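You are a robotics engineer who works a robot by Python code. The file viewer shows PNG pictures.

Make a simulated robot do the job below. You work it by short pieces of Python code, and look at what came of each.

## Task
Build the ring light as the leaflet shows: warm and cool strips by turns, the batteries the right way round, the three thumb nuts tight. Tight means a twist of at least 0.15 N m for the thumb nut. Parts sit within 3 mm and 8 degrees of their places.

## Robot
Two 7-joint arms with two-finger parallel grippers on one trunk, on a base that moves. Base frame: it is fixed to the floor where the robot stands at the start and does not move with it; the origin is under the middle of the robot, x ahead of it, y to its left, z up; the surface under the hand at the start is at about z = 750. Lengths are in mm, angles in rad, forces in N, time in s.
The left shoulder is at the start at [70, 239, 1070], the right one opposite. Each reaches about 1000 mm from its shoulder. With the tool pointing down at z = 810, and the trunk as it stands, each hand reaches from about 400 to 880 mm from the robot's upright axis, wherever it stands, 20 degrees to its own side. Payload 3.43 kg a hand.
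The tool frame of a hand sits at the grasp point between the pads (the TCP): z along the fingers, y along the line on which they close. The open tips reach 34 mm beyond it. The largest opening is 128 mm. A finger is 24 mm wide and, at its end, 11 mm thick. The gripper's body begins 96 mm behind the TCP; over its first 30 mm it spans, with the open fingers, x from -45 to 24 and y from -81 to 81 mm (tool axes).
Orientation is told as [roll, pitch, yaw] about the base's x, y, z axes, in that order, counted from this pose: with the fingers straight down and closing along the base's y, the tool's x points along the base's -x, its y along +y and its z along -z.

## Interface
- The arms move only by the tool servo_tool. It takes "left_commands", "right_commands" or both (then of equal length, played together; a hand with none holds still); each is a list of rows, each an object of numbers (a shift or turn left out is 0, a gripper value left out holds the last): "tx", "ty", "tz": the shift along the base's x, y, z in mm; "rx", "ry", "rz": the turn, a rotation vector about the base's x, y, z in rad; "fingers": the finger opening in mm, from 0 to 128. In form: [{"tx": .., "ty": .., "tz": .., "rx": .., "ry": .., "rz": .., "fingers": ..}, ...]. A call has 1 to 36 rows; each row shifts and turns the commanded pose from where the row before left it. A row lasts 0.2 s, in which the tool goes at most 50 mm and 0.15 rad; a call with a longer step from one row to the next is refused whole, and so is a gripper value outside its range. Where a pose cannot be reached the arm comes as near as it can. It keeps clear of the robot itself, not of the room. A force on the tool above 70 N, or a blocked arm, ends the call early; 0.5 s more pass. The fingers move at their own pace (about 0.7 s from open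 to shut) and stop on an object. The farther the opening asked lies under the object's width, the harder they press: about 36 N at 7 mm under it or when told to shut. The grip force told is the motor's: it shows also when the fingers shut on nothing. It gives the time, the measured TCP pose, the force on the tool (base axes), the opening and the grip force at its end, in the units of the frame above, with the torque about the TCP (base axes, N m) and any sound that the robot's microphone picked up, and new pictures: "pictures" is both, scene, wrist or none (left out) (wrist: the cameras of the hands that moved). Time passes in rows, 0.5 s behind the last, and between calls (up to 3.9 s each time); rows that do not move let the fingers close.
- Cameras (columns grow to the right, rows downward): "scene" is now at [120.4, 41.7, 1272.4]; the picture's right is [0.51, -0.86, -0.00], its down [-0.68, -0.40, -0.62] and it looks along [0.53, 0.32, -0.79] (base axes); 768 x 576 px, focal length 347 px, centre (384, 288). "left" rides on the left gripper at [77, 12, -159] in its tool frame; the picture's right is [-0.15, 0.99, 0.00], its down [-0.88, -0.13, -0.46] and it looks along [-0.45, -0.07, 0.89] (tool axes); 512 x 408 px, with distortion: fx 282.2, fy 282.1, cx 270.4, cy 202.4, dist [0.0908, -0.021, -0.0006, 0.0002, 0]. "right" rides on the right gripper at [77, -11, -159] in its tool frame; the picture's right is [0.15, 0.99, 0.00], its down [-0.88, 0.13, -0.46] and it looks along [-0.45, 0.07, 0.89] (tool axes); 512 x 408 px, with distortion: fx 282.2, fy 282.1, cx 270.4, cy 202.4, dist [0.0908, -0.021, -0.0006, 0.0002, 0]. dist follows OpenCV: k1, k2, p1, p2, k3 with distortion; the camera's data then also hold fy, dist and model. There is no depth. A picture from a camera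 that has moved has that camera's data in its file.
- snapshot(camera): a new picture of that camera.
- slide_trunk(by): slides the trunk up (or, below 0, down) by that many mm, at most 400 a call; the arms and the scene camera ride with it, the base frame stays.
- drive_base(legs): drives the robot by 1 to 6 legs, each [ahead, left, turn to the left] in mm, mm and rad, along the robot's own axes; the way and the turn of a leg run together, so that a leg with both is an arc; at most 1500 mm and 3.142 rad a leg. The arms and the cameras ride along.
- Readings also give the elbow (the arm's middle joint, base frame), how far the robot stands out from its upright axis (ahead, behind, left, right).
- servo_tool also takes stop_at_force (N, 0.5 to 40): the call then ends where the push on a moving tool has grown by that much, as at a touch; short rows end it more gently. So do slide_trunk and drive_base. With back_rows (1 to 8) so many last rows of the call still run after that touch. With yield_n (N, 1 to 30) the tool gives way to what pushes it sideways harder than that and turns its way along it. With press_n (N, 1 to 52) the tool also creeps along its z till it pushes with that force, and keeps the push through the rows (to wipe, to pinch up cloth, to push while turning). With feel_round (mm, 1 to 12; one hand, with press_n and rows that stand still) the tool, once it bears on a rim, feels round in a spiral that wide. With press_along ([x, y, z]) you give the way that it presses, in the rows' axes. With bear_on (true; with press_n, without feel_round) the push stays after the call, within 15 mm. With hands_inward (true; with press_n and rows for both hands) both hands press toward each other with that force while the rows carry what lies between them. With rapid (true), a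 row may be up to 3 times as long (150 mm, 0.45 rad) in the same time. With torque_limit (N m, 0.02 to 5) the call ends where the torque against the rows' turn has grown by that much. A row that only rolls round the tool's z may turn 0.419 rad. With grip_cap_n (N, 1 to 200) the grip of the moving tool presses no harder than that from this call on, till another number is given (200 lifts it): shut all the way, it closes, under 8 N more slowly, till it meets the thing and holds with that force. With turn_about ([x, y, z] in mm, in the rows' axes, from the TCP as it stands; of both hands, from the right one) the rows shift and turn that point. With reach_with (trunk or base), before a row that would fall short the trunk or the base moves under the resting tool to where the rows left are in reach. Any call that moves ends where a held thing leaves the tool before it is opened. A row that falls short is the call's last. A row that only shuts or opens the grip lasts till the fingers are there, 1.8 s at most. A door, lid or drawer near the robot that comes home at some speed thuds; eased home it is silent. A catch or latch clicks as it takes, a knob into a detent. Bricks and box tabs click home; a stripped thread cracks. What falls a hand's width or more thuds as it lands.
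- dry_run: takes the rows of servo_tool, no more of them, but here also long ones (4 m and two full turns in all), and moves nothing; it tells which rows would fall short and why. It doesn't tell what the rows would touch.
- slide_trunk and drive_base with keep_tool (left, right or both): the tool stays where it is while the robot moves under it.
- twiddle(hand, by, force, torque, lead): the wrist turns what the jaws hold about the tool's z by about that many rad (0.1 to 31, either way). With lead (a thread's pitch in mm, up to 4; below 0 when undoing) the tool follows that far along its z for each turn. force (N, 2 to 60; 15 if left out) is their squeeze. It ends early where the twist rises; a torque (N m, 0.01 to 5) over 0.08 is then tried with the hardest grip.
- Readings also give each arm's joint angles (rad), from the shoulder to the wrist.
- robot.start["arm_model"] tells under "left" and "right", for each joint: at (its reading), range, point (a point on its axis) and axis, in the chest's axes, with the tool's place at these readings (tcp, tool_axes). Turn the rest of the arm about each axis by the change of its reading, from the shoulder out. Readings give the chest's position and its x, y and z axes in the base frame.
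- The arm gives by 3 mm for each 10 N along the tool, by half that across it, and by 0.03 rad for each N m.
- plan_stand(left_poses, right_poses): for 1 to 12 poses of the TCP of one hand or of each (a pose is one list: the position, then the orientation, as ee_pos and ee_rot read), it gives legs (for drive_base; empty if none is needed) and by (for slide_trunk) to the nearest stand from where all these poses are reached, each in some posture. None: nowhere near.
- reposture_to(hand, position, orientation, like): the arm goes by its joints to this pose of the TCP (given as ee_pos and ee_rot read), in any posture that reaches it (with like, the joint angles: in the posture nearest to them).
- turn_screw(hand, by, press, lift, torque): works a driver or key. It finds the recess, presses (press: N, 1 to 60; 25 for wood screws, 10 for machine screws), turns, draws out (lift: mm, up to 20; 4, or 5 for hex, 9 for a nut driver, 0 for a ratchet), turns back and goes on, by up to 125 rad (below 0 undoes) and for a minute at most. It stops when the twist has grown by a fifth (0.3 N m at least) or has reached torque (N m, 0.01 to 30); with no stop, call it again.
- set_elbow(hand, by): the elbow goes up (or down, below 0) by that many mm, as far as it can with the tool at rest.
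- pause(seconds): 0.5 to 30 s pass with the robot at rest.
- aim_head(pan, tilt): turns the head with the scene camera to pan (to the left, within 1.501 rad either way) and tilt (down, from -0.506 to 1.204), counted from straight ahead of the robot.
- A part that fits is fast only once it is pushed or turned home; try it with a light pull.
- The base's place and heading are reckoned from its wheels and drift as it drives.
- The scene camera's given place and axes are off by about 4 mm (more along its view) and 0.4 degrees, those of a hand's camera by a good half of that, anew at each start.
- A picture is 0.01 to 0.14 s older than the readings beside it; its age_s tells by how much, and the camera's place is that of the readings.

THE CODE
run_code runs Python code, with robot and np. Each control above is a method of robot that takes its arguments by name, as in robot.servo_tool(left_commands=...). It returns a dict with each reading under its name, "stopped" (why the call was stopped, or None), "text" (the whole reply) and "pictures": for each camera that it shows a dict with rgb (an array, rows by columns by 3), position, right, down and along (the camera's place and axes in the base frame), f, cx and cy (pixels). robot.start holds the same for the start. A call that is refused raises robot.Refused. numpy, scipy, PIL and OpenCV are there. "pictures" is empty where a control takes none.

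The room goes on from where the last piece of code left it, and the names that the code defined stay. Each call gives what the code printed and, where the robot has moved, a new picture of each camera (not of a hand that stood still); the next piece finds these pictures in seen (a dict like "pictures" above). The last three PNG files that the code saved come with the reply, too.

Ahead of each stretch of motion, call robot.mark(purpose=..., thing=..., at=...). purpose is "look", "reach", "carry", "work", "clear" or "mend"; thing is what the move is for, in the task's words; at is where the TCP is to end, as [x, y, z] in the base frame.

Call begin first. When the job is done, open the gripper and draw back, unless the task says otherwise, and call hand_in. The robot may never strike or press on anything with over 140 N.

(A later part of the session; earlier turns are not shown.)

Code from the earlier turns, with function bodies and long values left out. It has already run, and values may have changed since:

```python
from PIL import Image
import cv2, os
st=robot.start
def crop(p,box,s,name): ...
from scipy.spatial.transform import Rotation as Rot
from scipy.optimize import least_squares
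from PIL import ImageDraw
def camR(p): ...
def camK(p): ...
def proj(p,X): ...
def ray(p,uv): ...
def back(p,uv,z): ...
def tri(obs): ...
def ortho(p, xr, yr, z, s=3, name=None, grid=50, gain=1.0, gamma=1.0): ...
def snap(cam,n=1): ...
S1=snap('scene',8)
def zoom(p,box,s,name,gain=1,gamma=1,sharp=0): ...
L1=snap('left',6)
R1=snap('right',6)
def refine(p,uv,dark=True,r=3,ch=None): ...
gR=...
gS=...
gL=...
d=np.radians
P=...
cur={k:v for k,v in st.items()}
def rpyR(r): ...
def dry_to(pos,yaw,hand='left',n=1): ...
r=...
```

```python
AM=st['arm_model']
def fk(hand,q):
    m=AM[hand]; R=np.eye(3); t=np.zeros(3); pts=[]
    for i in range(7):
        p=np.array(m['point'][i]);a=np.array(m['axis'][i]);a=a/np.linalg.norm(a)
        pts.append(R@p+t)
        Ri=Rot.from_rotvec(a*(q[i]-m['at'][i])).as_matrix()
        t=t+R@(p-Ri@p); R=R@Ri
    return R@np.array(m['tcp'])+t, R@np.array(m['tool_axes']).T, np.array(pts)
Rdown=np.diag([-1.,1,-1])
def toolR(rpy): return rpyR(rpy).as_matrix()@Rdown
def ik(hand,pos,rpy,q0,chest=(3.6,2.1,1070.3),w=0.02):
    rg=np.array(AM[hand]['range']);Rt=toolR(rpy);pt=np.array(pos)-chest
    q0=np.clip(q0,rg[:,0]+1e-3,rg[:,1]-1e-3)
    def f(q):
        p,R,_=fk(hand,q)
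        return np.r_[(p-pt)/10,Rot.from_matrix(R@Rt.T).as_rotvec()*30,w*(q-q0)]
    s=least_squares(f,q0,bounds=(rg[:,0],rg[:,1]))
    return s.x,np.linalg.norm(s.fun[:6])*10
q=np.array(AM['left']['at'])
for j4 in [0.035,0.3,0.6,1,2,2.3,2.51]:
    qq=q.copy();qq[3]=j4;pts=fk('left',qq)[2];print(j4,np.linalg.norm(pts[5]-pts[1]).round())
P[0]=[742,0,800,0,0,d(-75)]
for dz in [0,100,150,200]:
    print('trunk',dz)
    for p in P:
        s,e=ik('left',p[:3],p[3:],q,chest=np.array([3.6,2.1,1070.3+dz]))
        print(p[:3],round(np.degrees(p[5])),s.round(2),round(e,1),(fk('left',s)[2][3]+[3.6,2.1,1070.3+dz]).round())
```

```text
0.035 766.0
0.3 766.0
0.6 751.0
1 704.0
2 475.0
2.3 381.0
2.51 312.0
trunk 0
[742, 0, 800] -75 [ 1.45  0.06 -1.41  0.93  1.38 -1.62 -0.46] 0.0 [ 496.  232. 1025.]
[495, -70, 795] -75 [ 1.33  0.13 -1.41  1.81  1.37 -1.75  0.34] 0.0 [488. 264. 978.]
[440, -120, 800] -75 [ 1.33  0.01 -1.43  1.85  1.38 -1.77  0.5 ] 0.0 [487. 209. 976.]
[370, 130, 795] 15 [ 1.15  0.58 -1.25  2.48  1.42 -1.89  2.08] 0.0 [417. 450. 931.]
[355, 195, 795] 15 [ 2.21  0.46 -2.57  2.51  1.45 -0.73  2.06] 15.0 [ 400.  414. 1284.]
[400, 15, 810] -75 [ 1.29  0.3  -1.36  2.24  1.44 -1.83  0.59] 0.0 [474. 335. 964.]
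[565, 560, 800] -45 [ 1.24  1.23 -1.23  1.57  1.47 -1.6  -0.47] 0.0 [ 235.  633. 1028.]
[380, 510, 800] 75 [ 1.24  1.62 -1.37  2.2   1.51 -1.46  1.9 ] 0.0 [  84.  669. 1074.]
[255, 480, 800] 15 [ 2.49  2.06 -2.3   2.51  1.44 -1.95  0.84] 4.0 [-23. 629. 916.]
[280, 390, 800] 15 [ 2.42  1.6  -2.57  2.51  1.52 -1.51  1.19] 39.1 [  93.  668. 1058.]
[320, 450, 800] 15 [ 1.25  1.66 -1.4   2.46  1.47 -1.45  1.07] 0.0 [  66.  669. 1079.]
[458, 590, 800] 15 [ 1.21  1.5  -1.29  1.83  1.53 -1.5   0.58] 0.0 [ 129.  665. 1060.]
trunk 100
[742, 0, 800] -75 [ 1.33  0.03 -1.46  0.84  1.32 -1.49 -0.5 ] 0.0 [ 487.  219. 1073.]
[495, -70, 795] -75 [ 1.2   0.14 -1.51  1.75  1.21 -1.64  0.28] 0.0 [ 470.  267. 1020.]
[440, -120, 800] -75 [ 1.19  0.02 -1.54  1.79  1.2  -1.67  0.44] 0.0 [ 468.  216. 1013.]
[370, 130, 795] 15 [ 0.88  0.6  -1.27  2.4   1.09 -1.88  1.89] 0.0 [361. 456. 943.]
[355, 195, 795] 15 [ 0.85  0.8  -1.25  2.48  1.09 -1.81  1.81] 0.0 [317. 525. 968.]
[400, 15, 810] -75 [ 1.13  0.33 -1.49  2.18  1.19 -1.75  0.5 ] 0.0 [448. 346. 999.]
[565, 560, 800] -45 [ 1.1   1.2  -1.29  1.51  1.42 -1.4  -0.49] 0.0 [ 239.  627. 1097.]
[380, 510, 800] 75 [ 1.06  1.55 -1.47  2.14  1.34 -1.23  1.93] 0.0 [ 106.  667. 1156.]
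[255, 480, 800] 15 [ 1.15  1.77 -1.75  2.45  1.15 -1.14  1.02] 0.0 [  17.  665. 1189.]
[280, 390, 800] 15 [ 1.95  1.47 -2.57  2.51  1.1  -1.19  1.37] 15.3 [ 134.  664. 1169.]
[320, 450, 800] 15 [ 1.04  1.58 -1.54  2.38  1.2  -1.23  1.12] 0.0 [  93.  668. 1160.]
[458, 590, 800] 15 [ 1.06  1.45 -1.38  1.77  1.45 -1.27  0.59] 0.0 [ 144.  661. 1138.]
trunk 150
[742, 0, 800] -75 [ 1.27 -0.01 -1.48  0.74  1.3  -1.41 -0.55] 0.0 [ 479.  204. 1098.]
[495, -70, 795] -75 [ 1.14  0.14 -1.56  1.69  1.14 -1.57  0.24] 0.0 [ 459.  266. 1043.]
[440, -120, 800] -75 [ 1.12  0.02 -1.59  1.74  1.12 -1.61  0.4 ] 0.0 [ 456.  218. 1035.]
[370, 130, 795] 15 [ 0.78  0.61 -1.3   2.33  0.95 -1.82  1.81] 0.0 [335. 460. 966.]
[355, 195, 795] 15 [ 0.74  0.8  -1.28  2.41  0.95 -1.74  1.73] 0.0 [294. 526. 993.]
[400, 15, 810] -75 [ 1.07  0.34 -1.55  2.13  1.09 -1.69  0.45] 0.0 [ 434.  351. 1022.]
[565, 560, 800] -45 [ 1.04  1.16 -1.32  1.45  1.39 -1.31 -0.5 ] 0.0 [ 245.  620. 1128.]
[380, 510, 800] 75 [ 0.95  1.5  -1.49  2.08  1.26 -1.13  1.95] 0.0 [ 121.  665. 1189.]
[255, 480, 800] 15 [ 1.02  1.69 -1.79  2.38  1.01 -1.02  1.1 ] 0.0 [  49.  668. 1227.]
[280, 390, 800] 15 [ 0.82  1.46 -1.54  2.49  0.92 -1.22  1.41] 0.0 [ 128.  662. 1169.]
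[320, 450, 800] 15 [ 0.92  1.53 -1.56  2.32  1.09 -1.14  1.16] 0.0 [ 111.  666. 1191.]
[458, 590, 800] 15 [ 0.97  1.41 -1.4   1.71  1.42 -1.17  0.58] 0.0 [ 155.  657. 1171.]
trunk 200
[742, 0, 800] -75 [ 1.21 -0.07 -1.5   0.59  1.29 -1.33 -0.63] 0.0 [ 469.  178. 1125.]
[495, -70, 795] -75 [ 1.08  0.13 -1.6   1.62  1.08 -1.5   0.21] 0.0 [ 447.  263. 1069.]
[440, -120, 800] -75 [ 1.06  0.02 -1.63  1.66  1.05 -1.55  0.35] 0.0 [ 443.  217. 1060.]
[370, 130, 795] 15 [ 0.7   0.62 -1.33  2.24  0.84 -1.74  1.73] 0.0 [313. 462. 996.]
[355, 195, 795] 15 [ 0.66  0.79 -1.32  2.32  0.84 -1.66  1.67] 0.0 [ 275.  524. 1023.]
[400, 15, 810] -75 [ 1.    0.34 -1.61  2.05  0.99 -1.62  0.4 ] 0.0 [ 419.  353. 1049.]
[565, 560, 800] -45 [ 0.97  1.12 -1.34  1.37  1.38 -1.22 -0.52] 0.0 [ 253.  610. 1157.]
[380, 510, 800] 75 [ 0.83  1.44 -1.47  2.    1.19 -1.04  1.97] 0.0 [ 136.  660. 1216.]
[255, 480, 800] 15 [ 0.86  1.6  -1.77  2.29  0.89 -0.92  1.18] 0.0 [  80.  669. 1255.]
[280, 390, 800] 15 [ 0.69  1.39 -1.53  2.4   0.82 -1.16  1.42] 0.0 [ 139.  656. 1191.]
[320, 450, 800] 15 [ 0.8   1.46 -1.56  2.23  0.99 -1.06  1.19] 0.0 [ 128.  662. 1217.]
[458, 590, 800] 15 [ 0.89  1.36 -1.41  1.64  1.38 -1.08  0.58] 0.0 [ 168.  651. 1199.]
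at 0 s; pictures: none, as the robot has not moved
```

```python
D=np.radians
LOG=[]
def upd(r,quiet=False,hand='left'):
    global cur
    for k,v in r.items():
        if k not in('pictures',): cur[k]=v
    if not quiet:
        print('t',r.get('time'),'stop',r['stopped'],'| pos',np.round(r[hand+'_ee_pos'],1),'rot',np.round(np.degrees(r[hand+'_ee_rot']),2),'F',r[hand+'_force'],'M',r[hand+'_moment'],'w',r[hand+'_grip_width'],'g',r[hand+'_grasp_force'],'q',np.round(r[hand+'_joint angles'],2))
        known=('time','left_','right_','trunk travel','robot x','stands out','chest','head pan')
        ex=[l for l in r['text'].split('\n') if l.strip() and not l.startswith(known)]
        if ex: print('   ',' | '.join(ex))
    return r
YAW={'left':0.0,'right':0.0}   # unwrapped yaw
def pose(hand='left'):
    y=cur[hand+'_ee_rot'][2]; y+=2*np.pi*round((YAW[hand]-y)/(2*np.pi))
    return np.r_[cur[hand+'_ee_pos'],y]
def plan(wps,vmax=46,wmax=0.14,blend=45,acc=2.0,n=None):
    W=[np.array(w,float) for w in wps]; pts=[W[0]]
    ln=lambda a:max(np.linalg.norm(a[:3]),abs(a[3])*100,1e-9)
    for i in range(1,len(W)-1):
        a,b,c=W[i-1:i+2]
        fa=min(blend/ln(a-b),0.5 if i>1 else 0.6); fc=min(blend/ln(c-b),0.5 if i<len(W)-2 else 0.6)
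        p0=b+(a-b)*fa;p2=b+(c-b)*fc
        for t in np.linspace(0,1,20): pts.append((1-t)**2*p0+2*t*(1-t)*b+t*t*p2)
    pts.append(W[-1]); pts=np.array(pts); dd=np.diff(pts,axis=0)
    s=np.r_[0,np.cumsum(np.maximum(np.linalg.norm(dd[:,:3],axis=1)/vmax,np.abs(dd[:,3])/wmax)+1e-9)]
    L=s[-1]; N=max(1,int(np.ceil(L+min(acc,L+0.5)))) if n is None else n
    a=min(acc,N/2.); tt=np.linspace(0,N,N*20+1)
    v=np.minimum(1,np.minimum(tt,N-tt)/a); c=np.r_[0,np.cumsum((v[1:]+v[:-1])/2)]; c=c/c[-1]*L
    sk=c[::20]
    return np.stack([np.interp(sk,s,pts[:,j]) for j in range(4)],1)
def rows_of(path,fingers=None,f_at=0,level=None):
    dd=np.diff(path,axis=0); rows=[]
    for i,x in enumerate(dd):
        r=dict(tx=float(x[0]),ty=float(x[1]),tz=float(x[2]),rz=float(x[3]))
        if fingers is not None and i>=f_at: r['fingers']=float(fingers)
        rows.append(r)
    if level is not None:
        rows[0]['rx']=float(level[0]);rows[0]['ry']=float(level[1])
    return rows
def tilt(hand='left'):
    z=rpyR(cur[hand+'_ee_rot']).apply([0,0,1.]); return np.cross(z,[0,0,1.])[:2]
VIEWS=[]
def look(n=3,tag=''):
    p=snap('left',n); p['tcp']=np.array(cur['left_ee_pos'],float); p['rpy']=np.array(cur['left_ee_rot'],float); p['tag']=tag; p['w']=cur['left_grip_width']
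    VIEWS.append(p); return p
L1['tcp']=np.array(st['left_ee_pos']);L1['rpy']=np.array(st['left_ee_rot']);L1['tag']='start';VIEWS.append(L1)
print(st['left_ee_pos'],st['left_ee_rot'])
robot.mark(purpose='reach',thing='warm strip',at=[742,0,800])
upd(robot.slide_trunk(by=150,keep_tool='left'))
print(cur['right_ee_pos'],cur['chest position'])
pl=plan([pose(),[744,0,890,D(-75)]])
pr0=pose('right')
pr=plan([pr0,[450,-400,1100,D(-20)]])
rl=rows_of(pl,fingers=44); rr=rows_of(pr)
lag=3
rl=[dict(fingers=44.)]*lag+rl
while len(rr)<len(rl): rr.append({'tx':0.})
while len(rl)<len(rr): rl.append({'tx':0.})
print(len(rl),robot.dry_run(left_commands=rl,right_commands=rr)['text'])
```

```text
[472.5, 476.2, 987.8] [-0.002, 0.002, -0.001]
t 2.9 stop None | pos [472.5 476.6 987.5] rot [-0.23  0.11 -0.06] F [-0.3, -0.7, -0.1] M [0.02, 0.02, 0.02] w 128.3 g 0.0 q [ 1.23  1.36 -1.16  2.04  1.54 -1.67  0.66]
[599.9, 50.3, 1143.6] [5.0, 1.4, 1220.1]
18 every row is in reach
at 3 s; pictures: scene, right
```

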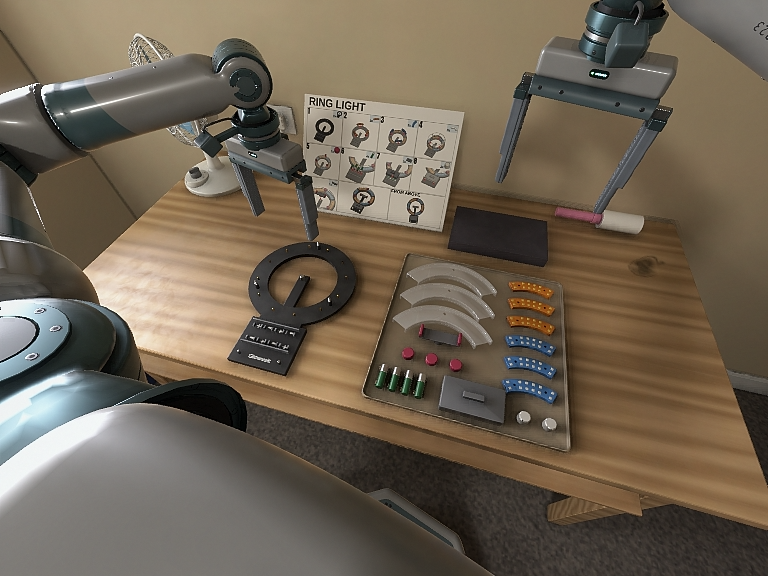

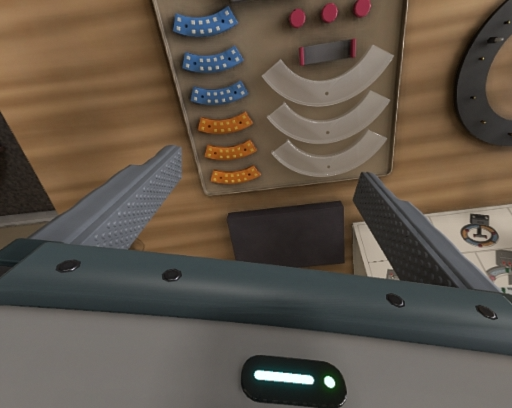

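```python
S2=snap('scene',6);R2=snap('right',6)
pl=plan([pose(),[720,40,885,D(-75)]])
rl=[dict(fingers=128.)]*2+rows_of(pl,fingers=44,level=tilt()); rr=rows_of(pr)
while len(rr)<len(rl): rr.append({'tx':0.})
while len(rl)<len(rr): rl.append({'tx':0.})
robot.mark(purpose='reach',thing='warm strip',at=[720,40,885])
upd(robot.servo_tool(left_commands=rl,right_commands=rr)); YAW['left']=D(-75)
V=look(4,'hoverW1')
print(V['position'],V['along'],cur['left_ee_pos'])
zoom(V,(0,0,512,300),2.6,'a.png')
```

```text
t 7.5 stop None | pos [718.8  37.3 888.5] rot [  0.34  -0.17 -75.  ] F [0.5, 0.3, -0.1] M [-0.01, -0.02, 0.02] w 43.7 g 0.0 q [ 1.34  0.19 -1.4   1.14  1.31 -1.58 -0.38]
    left joints allow a turn about the tool's z of: [2.618, -3.491] | right joints allow a turn about the tool's z of: [4.887, -1.047]
[ 709.4  114.3 1047.6] [ 0.0579 -0.4528 -0.8897] [718.8, 37.3, 888.5]
at 7 s; pictures: scene, right, left, a.png
```

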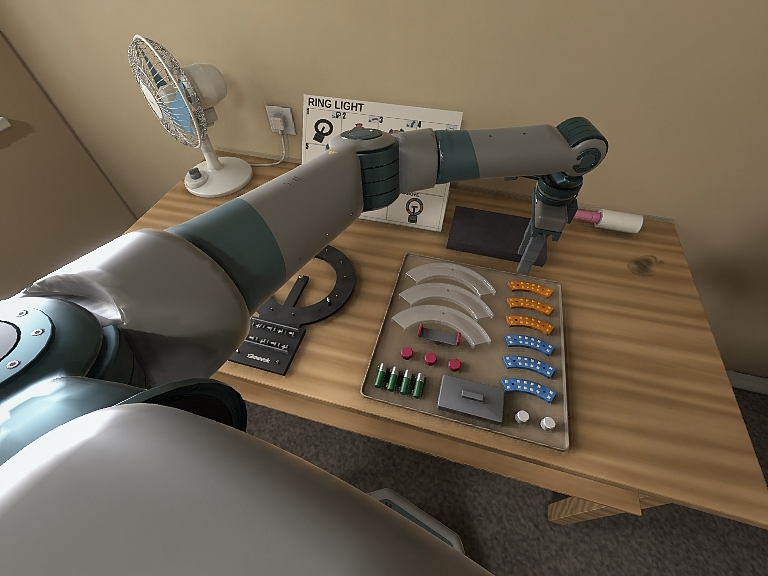

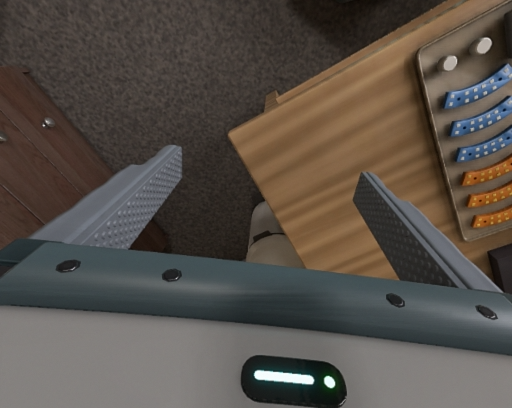

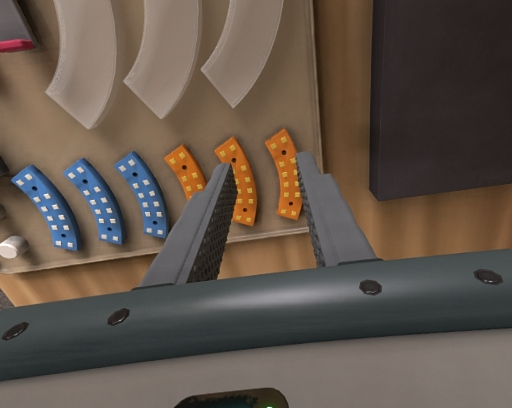

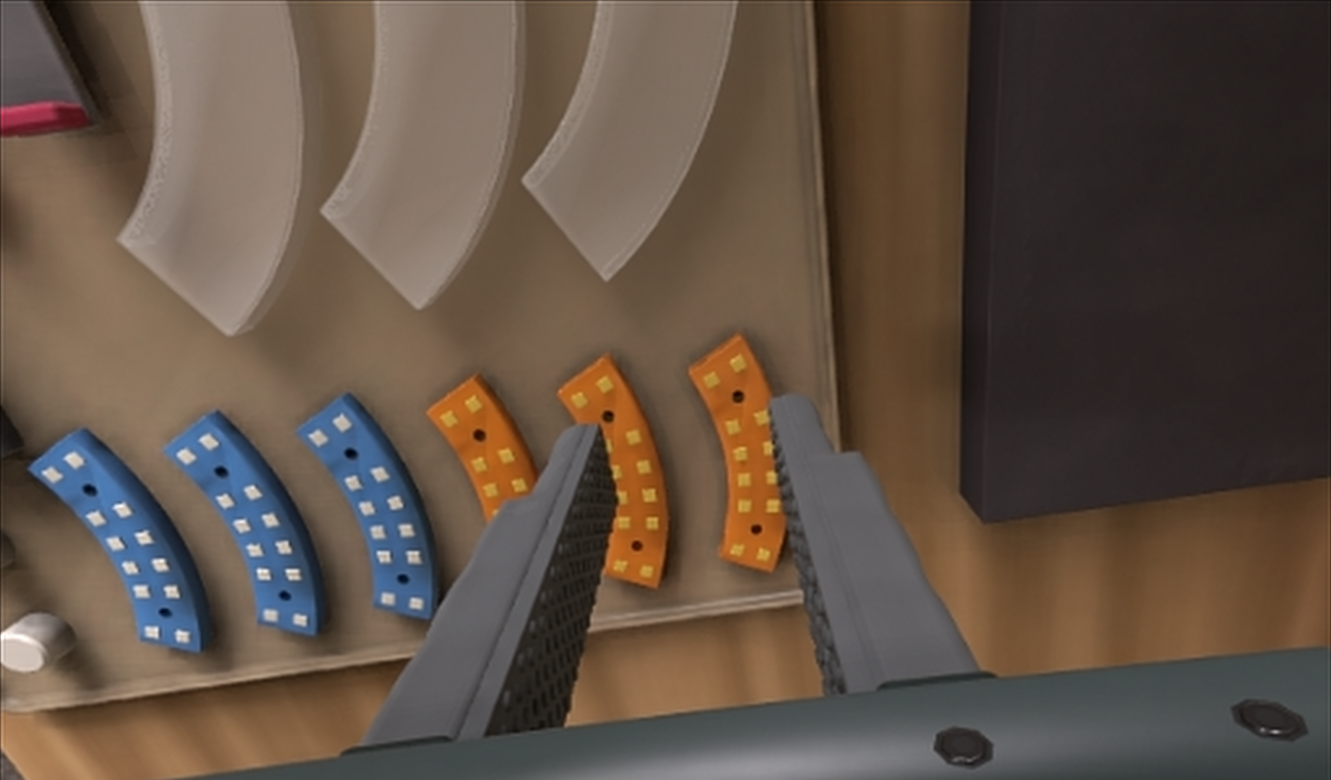

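```python
R3=snap('right',4);S3=snap('scene',4)
for p,c in [(S1,'scene'),(S2,'scene'),(S3,'scene'),(R1,'right'),(R2,'right'),(R3,'right'),(L1,'left'),(V,'left')]: p['cam']=c
OBS=[]  # (view, name, uv)
PTS={}
CAL={c:np.zeros(6) for c in('scene','left','right')}
def corr(p,c=None,extra=None):
    c=CAL[p.get('cam','left')] if c is None else c
    if extra is not None: c=c+extra
    R=camR(p); u,_,vt=np.linalg.svd(R); R=u@vt
    q=dict(p); q['position']=p['position']+c[:3]@R
    R2=Rot.from_rotvec(c[3:]).as_matrix().T@R
    q['right'],q['down'],q['along']=R2; return q
def ba(obs=None,fixed=(),sv=(0.3,D(0.06)),verbose=True,extra_res=None):
    obs=OBS if obs is None else obs
    names=sorted({o[1] for o in obs}); vs=[]
    for o in obs:
        if not any(o[0] is v for v in vs): vs.append(o[0])
    cams=['scene','left','right']; ni={n:i for i,n in enumerate(names)}
    grp=[([ni[o[1]] for o in obs if o[0] is v],np.array([o[2] for o in obs if o[0] is v])) for v in vs]
    sc={'scene':np.r_[3,3,5,[D(.4)]*3],'left':np.r_[2,2,2.5,[D(.25)]*3],'right':np.r_[2,2,2.5,[D(.25)]*3]}
    svv=np.r_[[sv[0]]*3,[sv[1]]*3]
    x0=np.r_[np.concatenate([CAL[c]/sc[c] for c in cams]),np.zeros(6*len(vs)),np.concatenate([PTS[n] for n in names])]
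    nv=len(vs)
    def f(x):
        X=x[18+6*nv:].reshape(-1,3); res=[x[:18+6*nv]]
        for k,(v,(idx,uv)) in enumerate(zip(vs,grp)):
            c=v.get('cam','left'); j=cams.index(c)
            q=corr(v,x[6*j:6*j+6]*sc[c],x[18+6*k:24+6*k]*svv)
            res.append(((proj(q,X[idx])-uv)/0.25).ravel())
        if extra_res: res.append(extra_res({n:X[i] for n,i in ni.items()}))
        return np.concatenate(res)
    s=least_squares(f,x0,loss='soft_l1',f_scale=2.5)
    x=s.x
    for j,c in enumerate(cams): CAL[c]=x[6*j:6*j+6]*sc[c]
    X=x[18+6*nv:].reshape(-1,3)
    for n,i in ni.items(): PTS[n]=X[i]
    if verbose:
        for c in cams: print(c,CAL[c][:3].round(2),np.degrees(CAL[c][3:]).round(3))
        o=18+6*nv
        for k,(v,(idx,uv)) in enumerate(zip(vs,grp)):
            e=s.fun[o:o+2*len(idx)]*.25;o+=2*len(idx)
            print(v.get('cam','left'),v.get('tag',''),len(idx),'rms',np.sqrt((e**2).mean()).round(2),'max',np.abs(e).max().round(2),(x[18+6*k:24+6*k]).round(1))
    return s
hn=[a+b for a in('W1','W2','W3','C1','C2','C3') for b in 'ab']
for n,g in zip(hn,[(742,26),(758,-32),(691,12),(707,-46),(640,-3),(656,-61),(589,-16),(605,-75),(538,-30),(554,-89),(487,-45),(503,-103)]):
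    ub=refine(R1,proj(R1,[*g,755])); OBS.append((R1,n,ub)); PTS[n]=back(R1,ub,765)
hv={'W1a':(738,396),'W1b':(756,529),'W2a':(608,416),'W2b':(637,546),'W3a':(479,435),'C1a':(350,454),'C1b':(403,579),'C2a':(221,471),'C2b':(284,596),'C3a':(90,490),'C3b':(165,612)}
for n,u in hv.items():
    uu=refine(V,(np.array(u)+.5)/2.6-.5); OBS.append((V,n,uu))
    X,e=tri([(V,uu),(R1,[o[2] for o in OBS if o[0] is R1 and o[1]==n][0])]); print(n,X.round(1),e); PTS[n]=X
```

```text
W1a [735.6  27.6 764. ] [array([0.7, 1.9]), array([ 1.2, -0.6])]
W1b [751.3 -29.5 764.8] [array([0.6, 1.2]), array([ 0.8, -0.6])]
W2a [684.9  14.1 765.9] [array([0.8, 2.1]), array([ 1.4, -0.6])]
W2b [700.5 -42.5 767. ] [array([0.7, 1.5]), array([ 1.1, -0.7])]
W3a [634.8   0.9 767.8] [array([0.9, 2.1]), array([ 1.5, -0.6])]
C1a [585.3 -12.4 769.3] [array([1.1, 2.3]), array([ 1.8, -0.7])]
C1b [601.  -68.8 769.2] [array([0.8, 1.6]), array([ 1.4, -0.7])]
C2a [536.3 -25.6 770.5] [array([1.3, 2.4]), array([ 2. , -0.7])]
C2b [551.9 -81.8 770.5] [array([0.9, 1.7]), array([ 1.7, -0.7])]
C3a [487.9 -38.5 772.1] [array([1.5, 2.4]), array([ 2.2, -0.7])]
C3b [503.1 -94.6 771.8] [array([1. , 1.9]), array([ 2. , -0.8])]
at 7 s; pictures: none, as the robot has not moved
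```

```python
def addobs(v,n,guess=None,**kw):
    g=proj(corr(v),PTS[n]) if guess is None else guess
    h,w=v['rgb'].shape[:2]
    if not(4<g[0]<w-5 and 4<g[1]<h-5): return None
    u=refine(v,g,**kw); OBS.append((v,n,u)); return u-g
for n,a in zip(hn,[(754,32),(770,-26),(703,18),(719,-41),(651,4),(667,-55),(599,-10),(616,-69),(548,-25),(564,-83),(497,-39),(513,-98)]):
    addobs(S1,n,proj(S1,[*a,755]),r=2)
pn=['p%d'%i for i in range(12)]
for n,a,b in zip(pn,gS,gL):
    ua=refine(S1,proj(S1,[*a,755]),False,r=2,ch=[1,0,-.7]);ub=refine(L1,proj(L1,[*b,755]),False,ch=[1,0,-.7])
    OBS+= [(S1,n,ua),(L1,n,ub)]; PTS[n]=tri([(S1,ua),(L1,ub)])[0]
def planes(X):
    r=[]
    for g in(hn,pn):
        z=np.array([X[n][2] for n in g if n in X]); r.append((z-z.mean())/0.2)
    return np.concatenate(r)
s=ba(extra_res=planes)
def overlay(v,names,box,s,name):
    I=zoom(v,box,s,None); dr=ImageDraw.Draw(I); q=corr(v)
    for n in names:
        u=(proj(q,PTS[n] if isinstance(n,str) else n)+.5-box[:2])*s
        dr.ellipse([u[0]-2,u[1]-2,u[0]+2,u[1]+2],outline=(0,255,0))
    I.save(name)
overlay(S2,hn+pn,(230,220,590,440),4,'a.png');overlay(R2,hn+pn,(150,0,512,200),4,'b.png');overlay(R3,hn,(400,60,512,240),6,'c.png')
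for n in hn+pn: print(n,PTS[n].round(1))
```

```text
scene [0.6  1.93 3.12] [-0.022  0.108 -0.003]
left [0.86 0.22 2.65] [ 0.042 -0.016  0.023]
right [ 2.56  1.07 -3.41] [0.077 0.22  0.106]
right  12 rms 0.07 max 0.18 [ 0.2  0.1 -0.1  0.1  0.2  0.1]
left hoverW1 11 rms 0.08 max 0.19 [ 0.1  0.2 -0.  -0.3  0.3 -0.7]
scene  24 rms 0.16 max 0.48 [ 0.   0.1  0.  -0.   0.  -0. ]
left start 12 rms 0.08 max 0.12 [-0.  -0.2  0.2  0.3 -0.3  0.7]
W1a [735.   30.  767.3]
W1b [750.8 -26.5 767.4]
W2a [685.3  16.3 767.3]
W2b [700.9 -40.4 767.4]
W3a [635.3   2.6 767.3]
W3b [651.1 -54.2 767.3]
C1a [585.6 -11.1 767.3]
C1b [601.5 -67.7 767.3]
C2a [535.9 -24.9 767.3]
C2b [551.7 -81.5 767.3]
C3a [486.3 -38.4 767.4]
C3b [501.9 -95.3 767.3]
p0 [586.6 488.5 777.6]
p1 [573.  538.  777.6]
p2 [531.8 579.2 777.6]
p3 [482.3 592.1 777.6]
p4 [426.  577.2 777.7]
p5 [389.9 540.3 777.6]
p6 [375.2 483.8 777.7]
p7 [388.9 434.4 777.5]
p8 [430.3 393.6 777.6]
p9 [479.8 380.2 777.6]
p10 [536.  395.6 777.5]
p11 [571.9 432.2 777.6]
at 7 s; pictures: a.png, b.png, c.png
```

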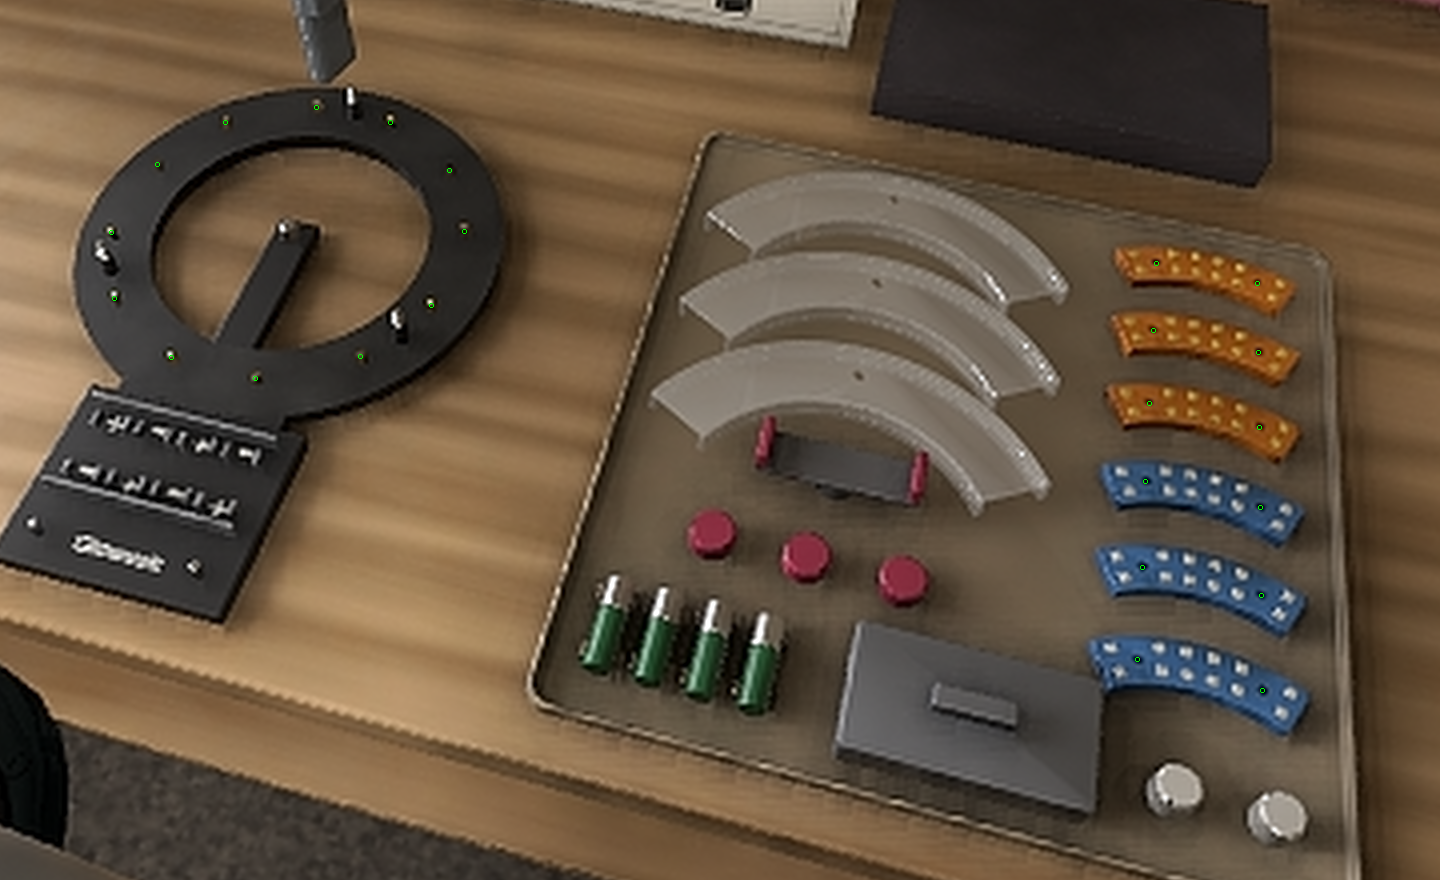

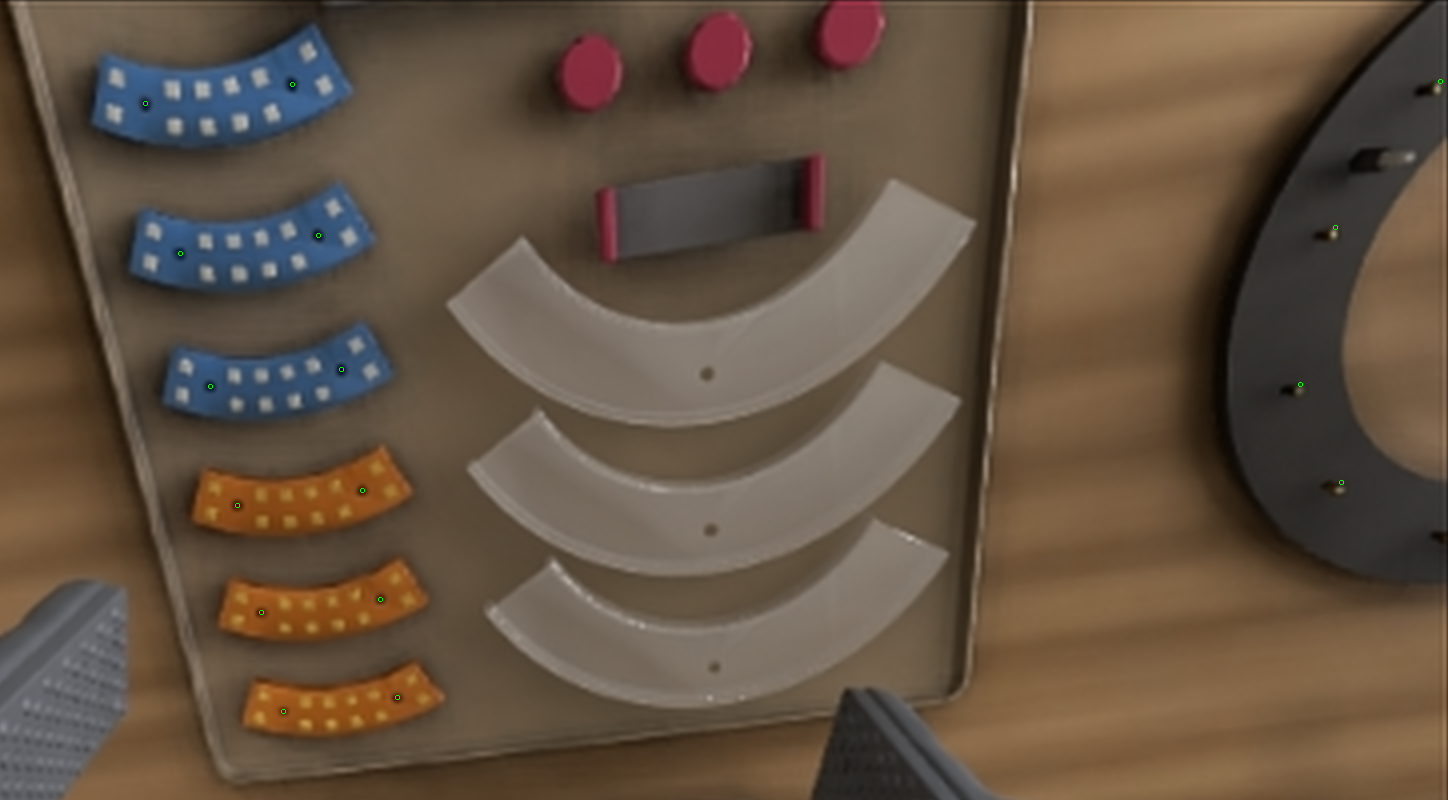

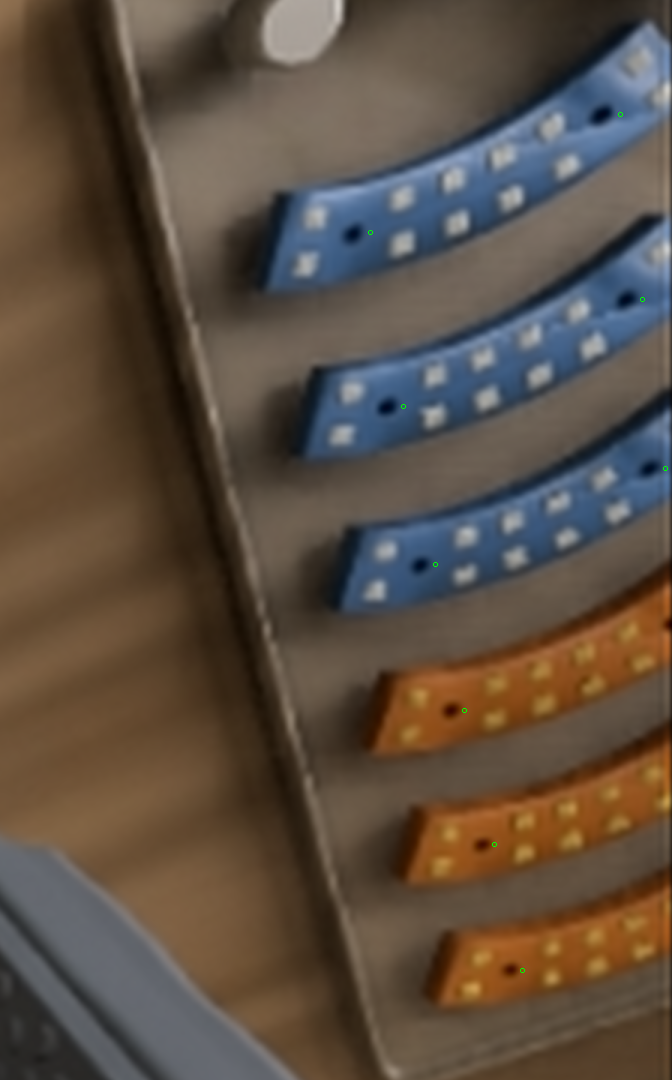

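```python
for n in hn:
    addobs(S2,n,r=2); addobs(R2,n,r=2); addobs(R3,n,proj(corr(R3),PTS[n])+[-2.5,0],r=2); addobs(S3,n,r=2)
for n in pn:
    addobs(S2,n,dark=False,r=2,ch=[1,0,-.7])
for n in ['p8','p9','p10','p11']:
    addobs(R2,n,proj(corr(R2),PTS[n])+[-.5,1.5],dark=False,r=2,ch=[1,0,-.7])
s=ba(extra_res=planes)
for n in hn+pn: print(n,PTS[n].round(1))
ortho(corr(V),(600,820),(-90,130),PTS['W1a'][2],5,'a.png',grid=20)
```

```text
scene [2.38 3.79 1.6 ] [-0.016  0.075  0.025]
left [2.71 1.08 3.91] [0.004 0.113 0.042]
right [ 1.02  2.15 -3.24] [0.125 0.186 0.102]
right  12 rms 0.08 max 0.24 [-0.3 -0.1  0.3  0.2 -0.1 -0.3]
left hoverW1 11 rms 0.09 max 0.32 [-0.1  0.2  0.1 -0.3  0.  -1. ]
scene  24 rms 0.18 max 0.48 [-0.   0.1  0.1  0.4 -0.1  0.4]
left start 12 rms 0.08 max 0.19 [ 0.3 -0.2  0.1  0.3  0.1  1.1]
scene  24 rms 0.26 max 1.37 [-0.1  0.  -0.2 -0.  -0.  -0.3]
right  15 rms 0.11 max 0.36 [-0.   0.  -0.2 -0.1 -0.4 -0.5]
scene  12 rms 0.1 max 0.28 [ 0.2 -0.   0.1 -0.3  0.2 -0.1]
right  8 rms 0.09 max 0.23 [ 0.4  0.2 -0.2 -0.   0.7  1. ]
W1a [737.8  27.8 764. ]
W1b [753.7 -29.  764.1]
W2a [687.6  14.  764. ]
W2b [703.3 -43.2 764.1]
W3a [6.372e+02 3.000e-01 7.640e+02]
W3b [653.1 -57.  764. ]
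C1a [587.2 -13.7 764.1]
C1b [603.1 -70.7 764. ]
C2a [537.  -27.6 764. ]
C2b [552.9 -84.6 764. ]
C3a [487.  -41.3 764. ]
C3b [502.8 -98.5 764. ]
p0 [591.  491.3 772.6]
p1 [577.3 541.3 772.6]
p2 [535.4 583.  772.6]
p3 [485.1 596.1 772.6]
p4 [428.3 581.1 772.7]
p5 [391.9 543.7 772.6]
p6 [376.9 486.4 772.7]
p7 [390.8 436.5 772.5]
p8 [432.6 395.2 772.6]
p9 [482.7 381.8 772.7]
p10 [539.6 397.6 772.6]
p11 [576.1 434.3 772.5]
at 7 s; pictures: a.png
```

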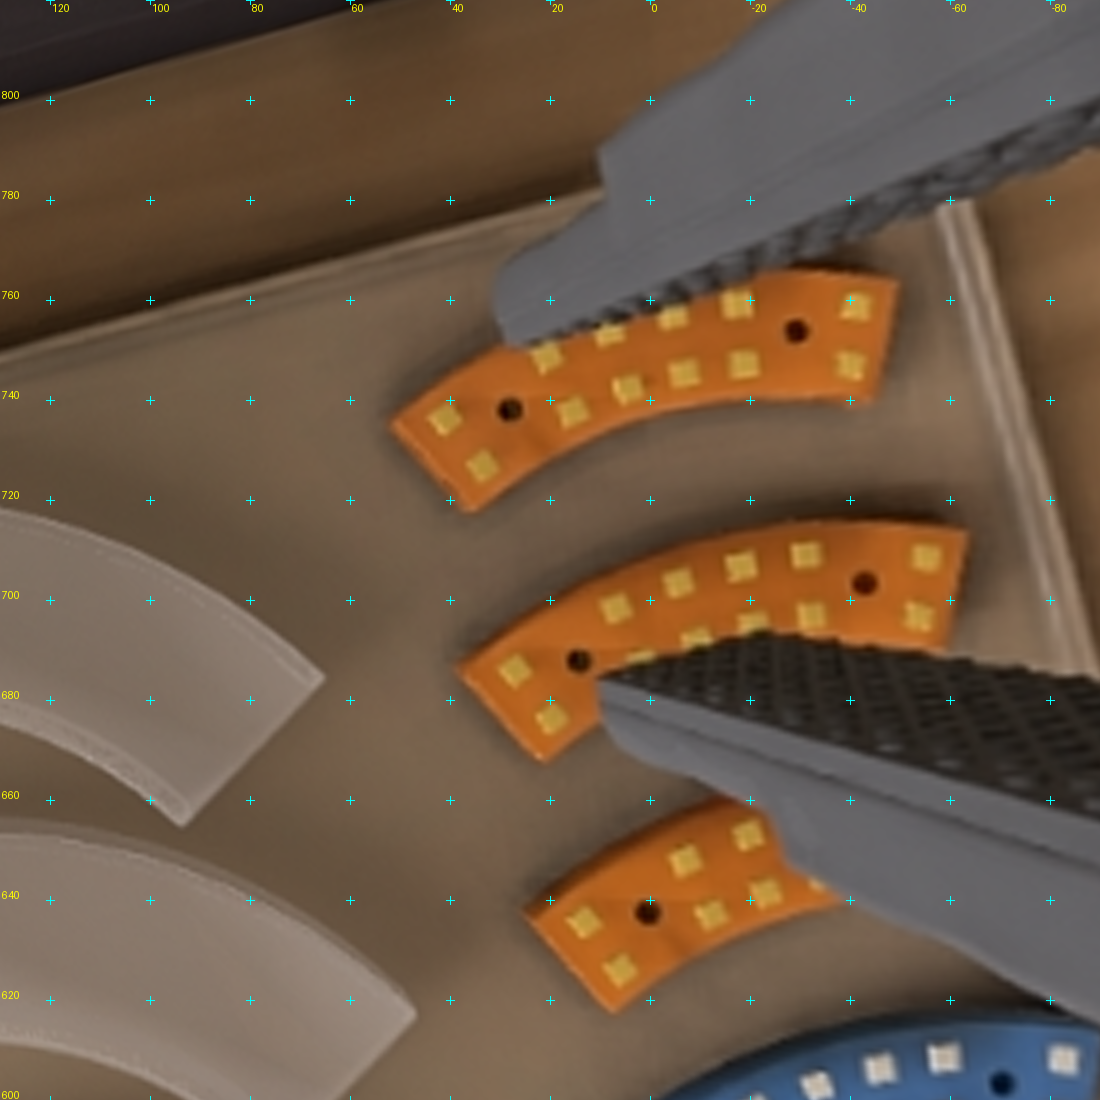

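```python
def T2W(v,X): return v['tcp']+np.asarray(X,float)@toolR(v['rpy']).T
def W2T(v,X): return (np.asarray(X,float)-v['tcp'])@toolR(v['rpy'])
def fing(v,w):
    return [T2W(v,[x,s*(w/2+t),z]) for s in(-1,1) for x,t,z in[(12,0,34),(-12,0,34),(12,11,34),(12,0,0),(-12,0,0)]]
def ov2(v,pts,box,s,name,gain=1.3):
    I=zoom(v,box,s,None,gain=gain); dr=ImageDraw.Draw(I)
    for q,c in((v,(255,0,0)),(corr(v),(0,255,0))):
        for X in pts:
            u=(proj(q,X)+.5-box[:2])*s; dr.ellipse([u[0]-3,u[1]-3,u[0]+3,u[1]+3],outline=c)
    I.save(name)
ov2(V,fing(V,43.7),(195,135,345,225),9,'a.png')
ov2(L1,fing(L1,128.3),(130,130,410,230),5,'b.png')
print(W2T(V,V['position']),W2T(L1,L1['position']),W2T(V,corr(V)['position']))
print(camR(V)@toolR(V['rpy']),camR(L1)@toolR(L1['rpy']))
```

```text
[  76.33157593   11.80490584 -159.26174906] [  76.03001051   10.40517686 -159.56938866] [  73.22406537   14.08025139 -156.2717364 ]
[[-1.47424557e-01  9.89070547e-01 -5.23377801e-04]
 [-8.80942955e-01 -1.31704367e-01 -4.54557620e-01]
 [-4.49685893e-01 -6.66099572e-02  8.90669440e-01]] [[-0.14530994  0.98944285 -0.00246951]
 [-0.8800176  -0.130433   -0.456801  ]
 [-0.45234587 -0.06417054  0.88952721]]
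at 7 s; pictures: a.png, b.png
```

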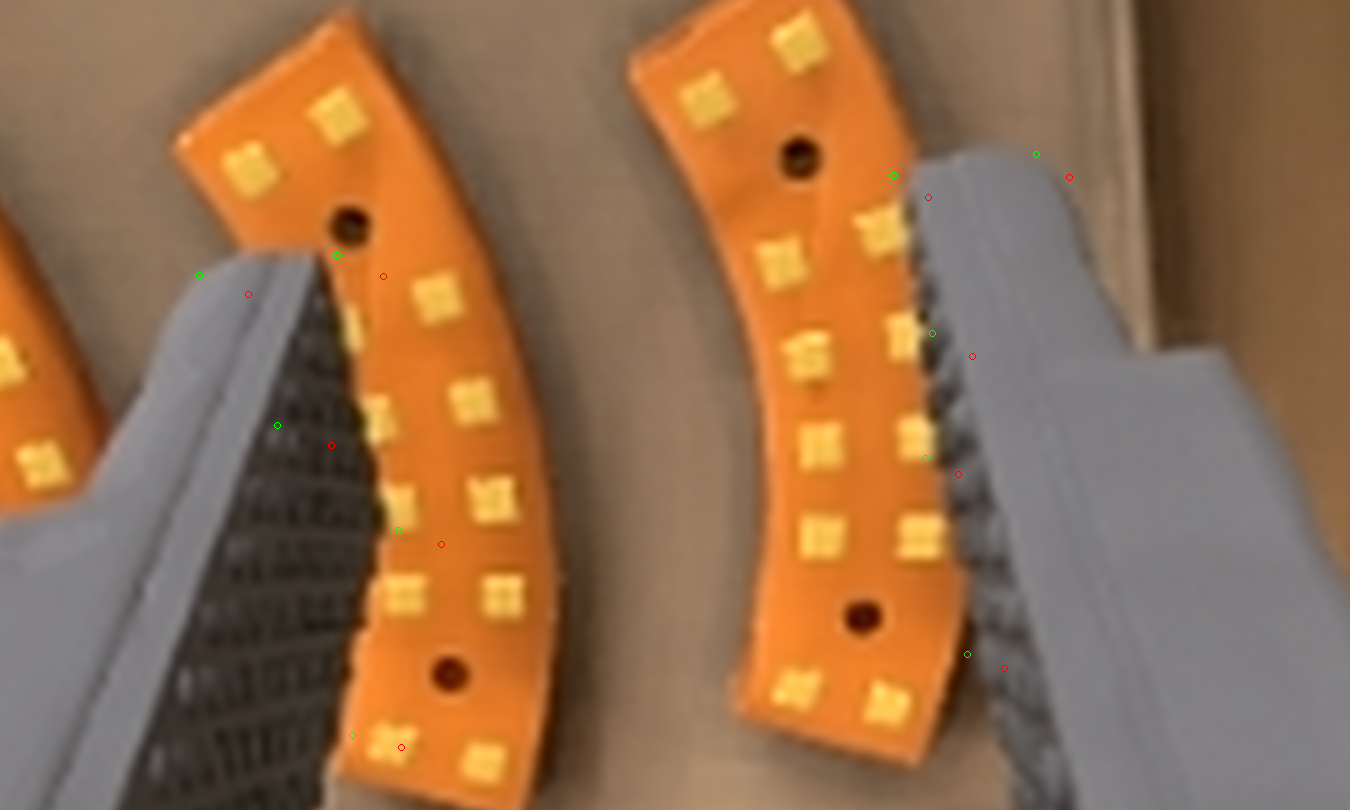

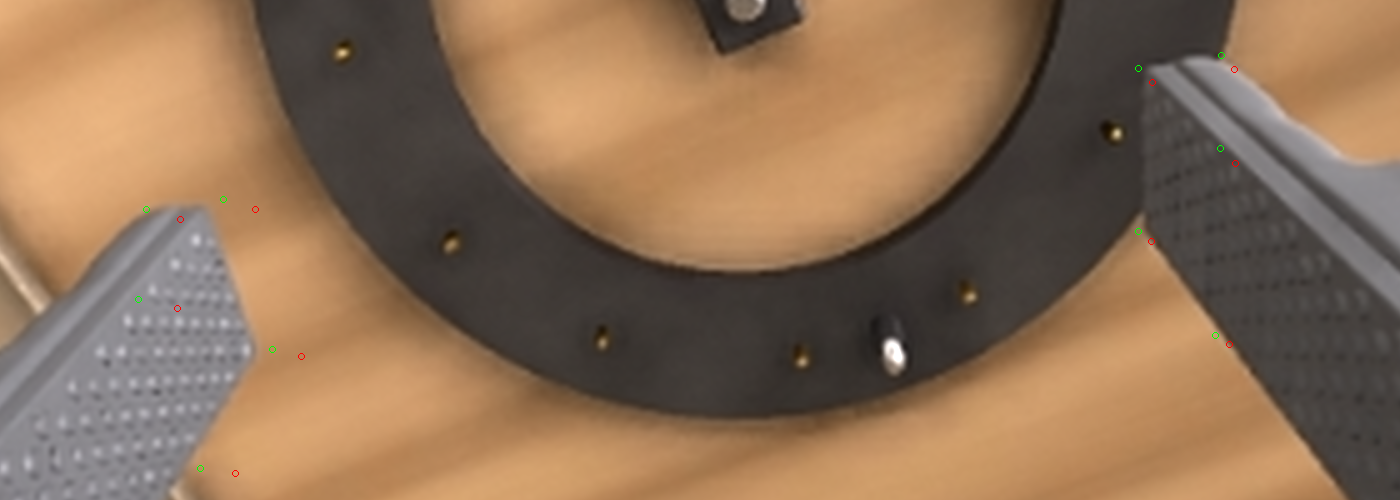

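```python
RP=107.
def strip_frame(a,b):
    m=(a+b)/2; t=(a-b)[:2]; t=t/np.linalg.norm(t); u=np.array([t[1],-t[0]])
    return m,u,np.arctan2(u[1],u[0])
def arc(c,ang,r,z,a0,a1,n=30):
    a=ang+np.radians(np.linspace(a0,a1,n)); return np.c_[c[0]+r*np.cos(a),c[1]+r*np.sin(a),np.full(n,z)]
def draw(v,lines,box,s,name,gain=1.3,gamma=1,raw=False):
    I=zoom(v,box,s,None,gain=gain,gamma=gamma); dr=ImageDraw.Draw(I); q=v if raw else corr(v)
    for L,c in lines:
        u=(proj(q,np.array(L,float).reshape(-1,3))+.5-np.array(box[:2]))*s
        if len(u)==1: dr.ellipse([u[0,0]-2,u[0,1]-2,u[0,0]+2,u[0,1]+2],outline=c)
        else: dr.line([tuple(x) for x in u],fill=c,width=1)
    I.save(name)
def strip_lines(n,zs):
    m,u,an=strip_frame(PTS[n+'a'],PTS[n+'b']); c=m[:2]-u*RP*np.cos(D(16)); out=[]
    for z,col in zs:
        o=arc(c,an,119,z,-26,26);i=arc(c,an,95,z,26,-26); out.append((np.r_[o,i,o[:1]],col))
    return out
zs=[(764,(0,255,0)),(754,(255,0,255))]
draw(V,strip_lines('C3',zs)+strip_lines('C2',zs),(0,150,135,260),9,'a.png')
draw(S1,strip_lines('C3',zs)+strip_lines('C2',zs),(520,308,605,375),13,'b.png')
```

```text
at 7 s; pictures: a.png, b.png
```

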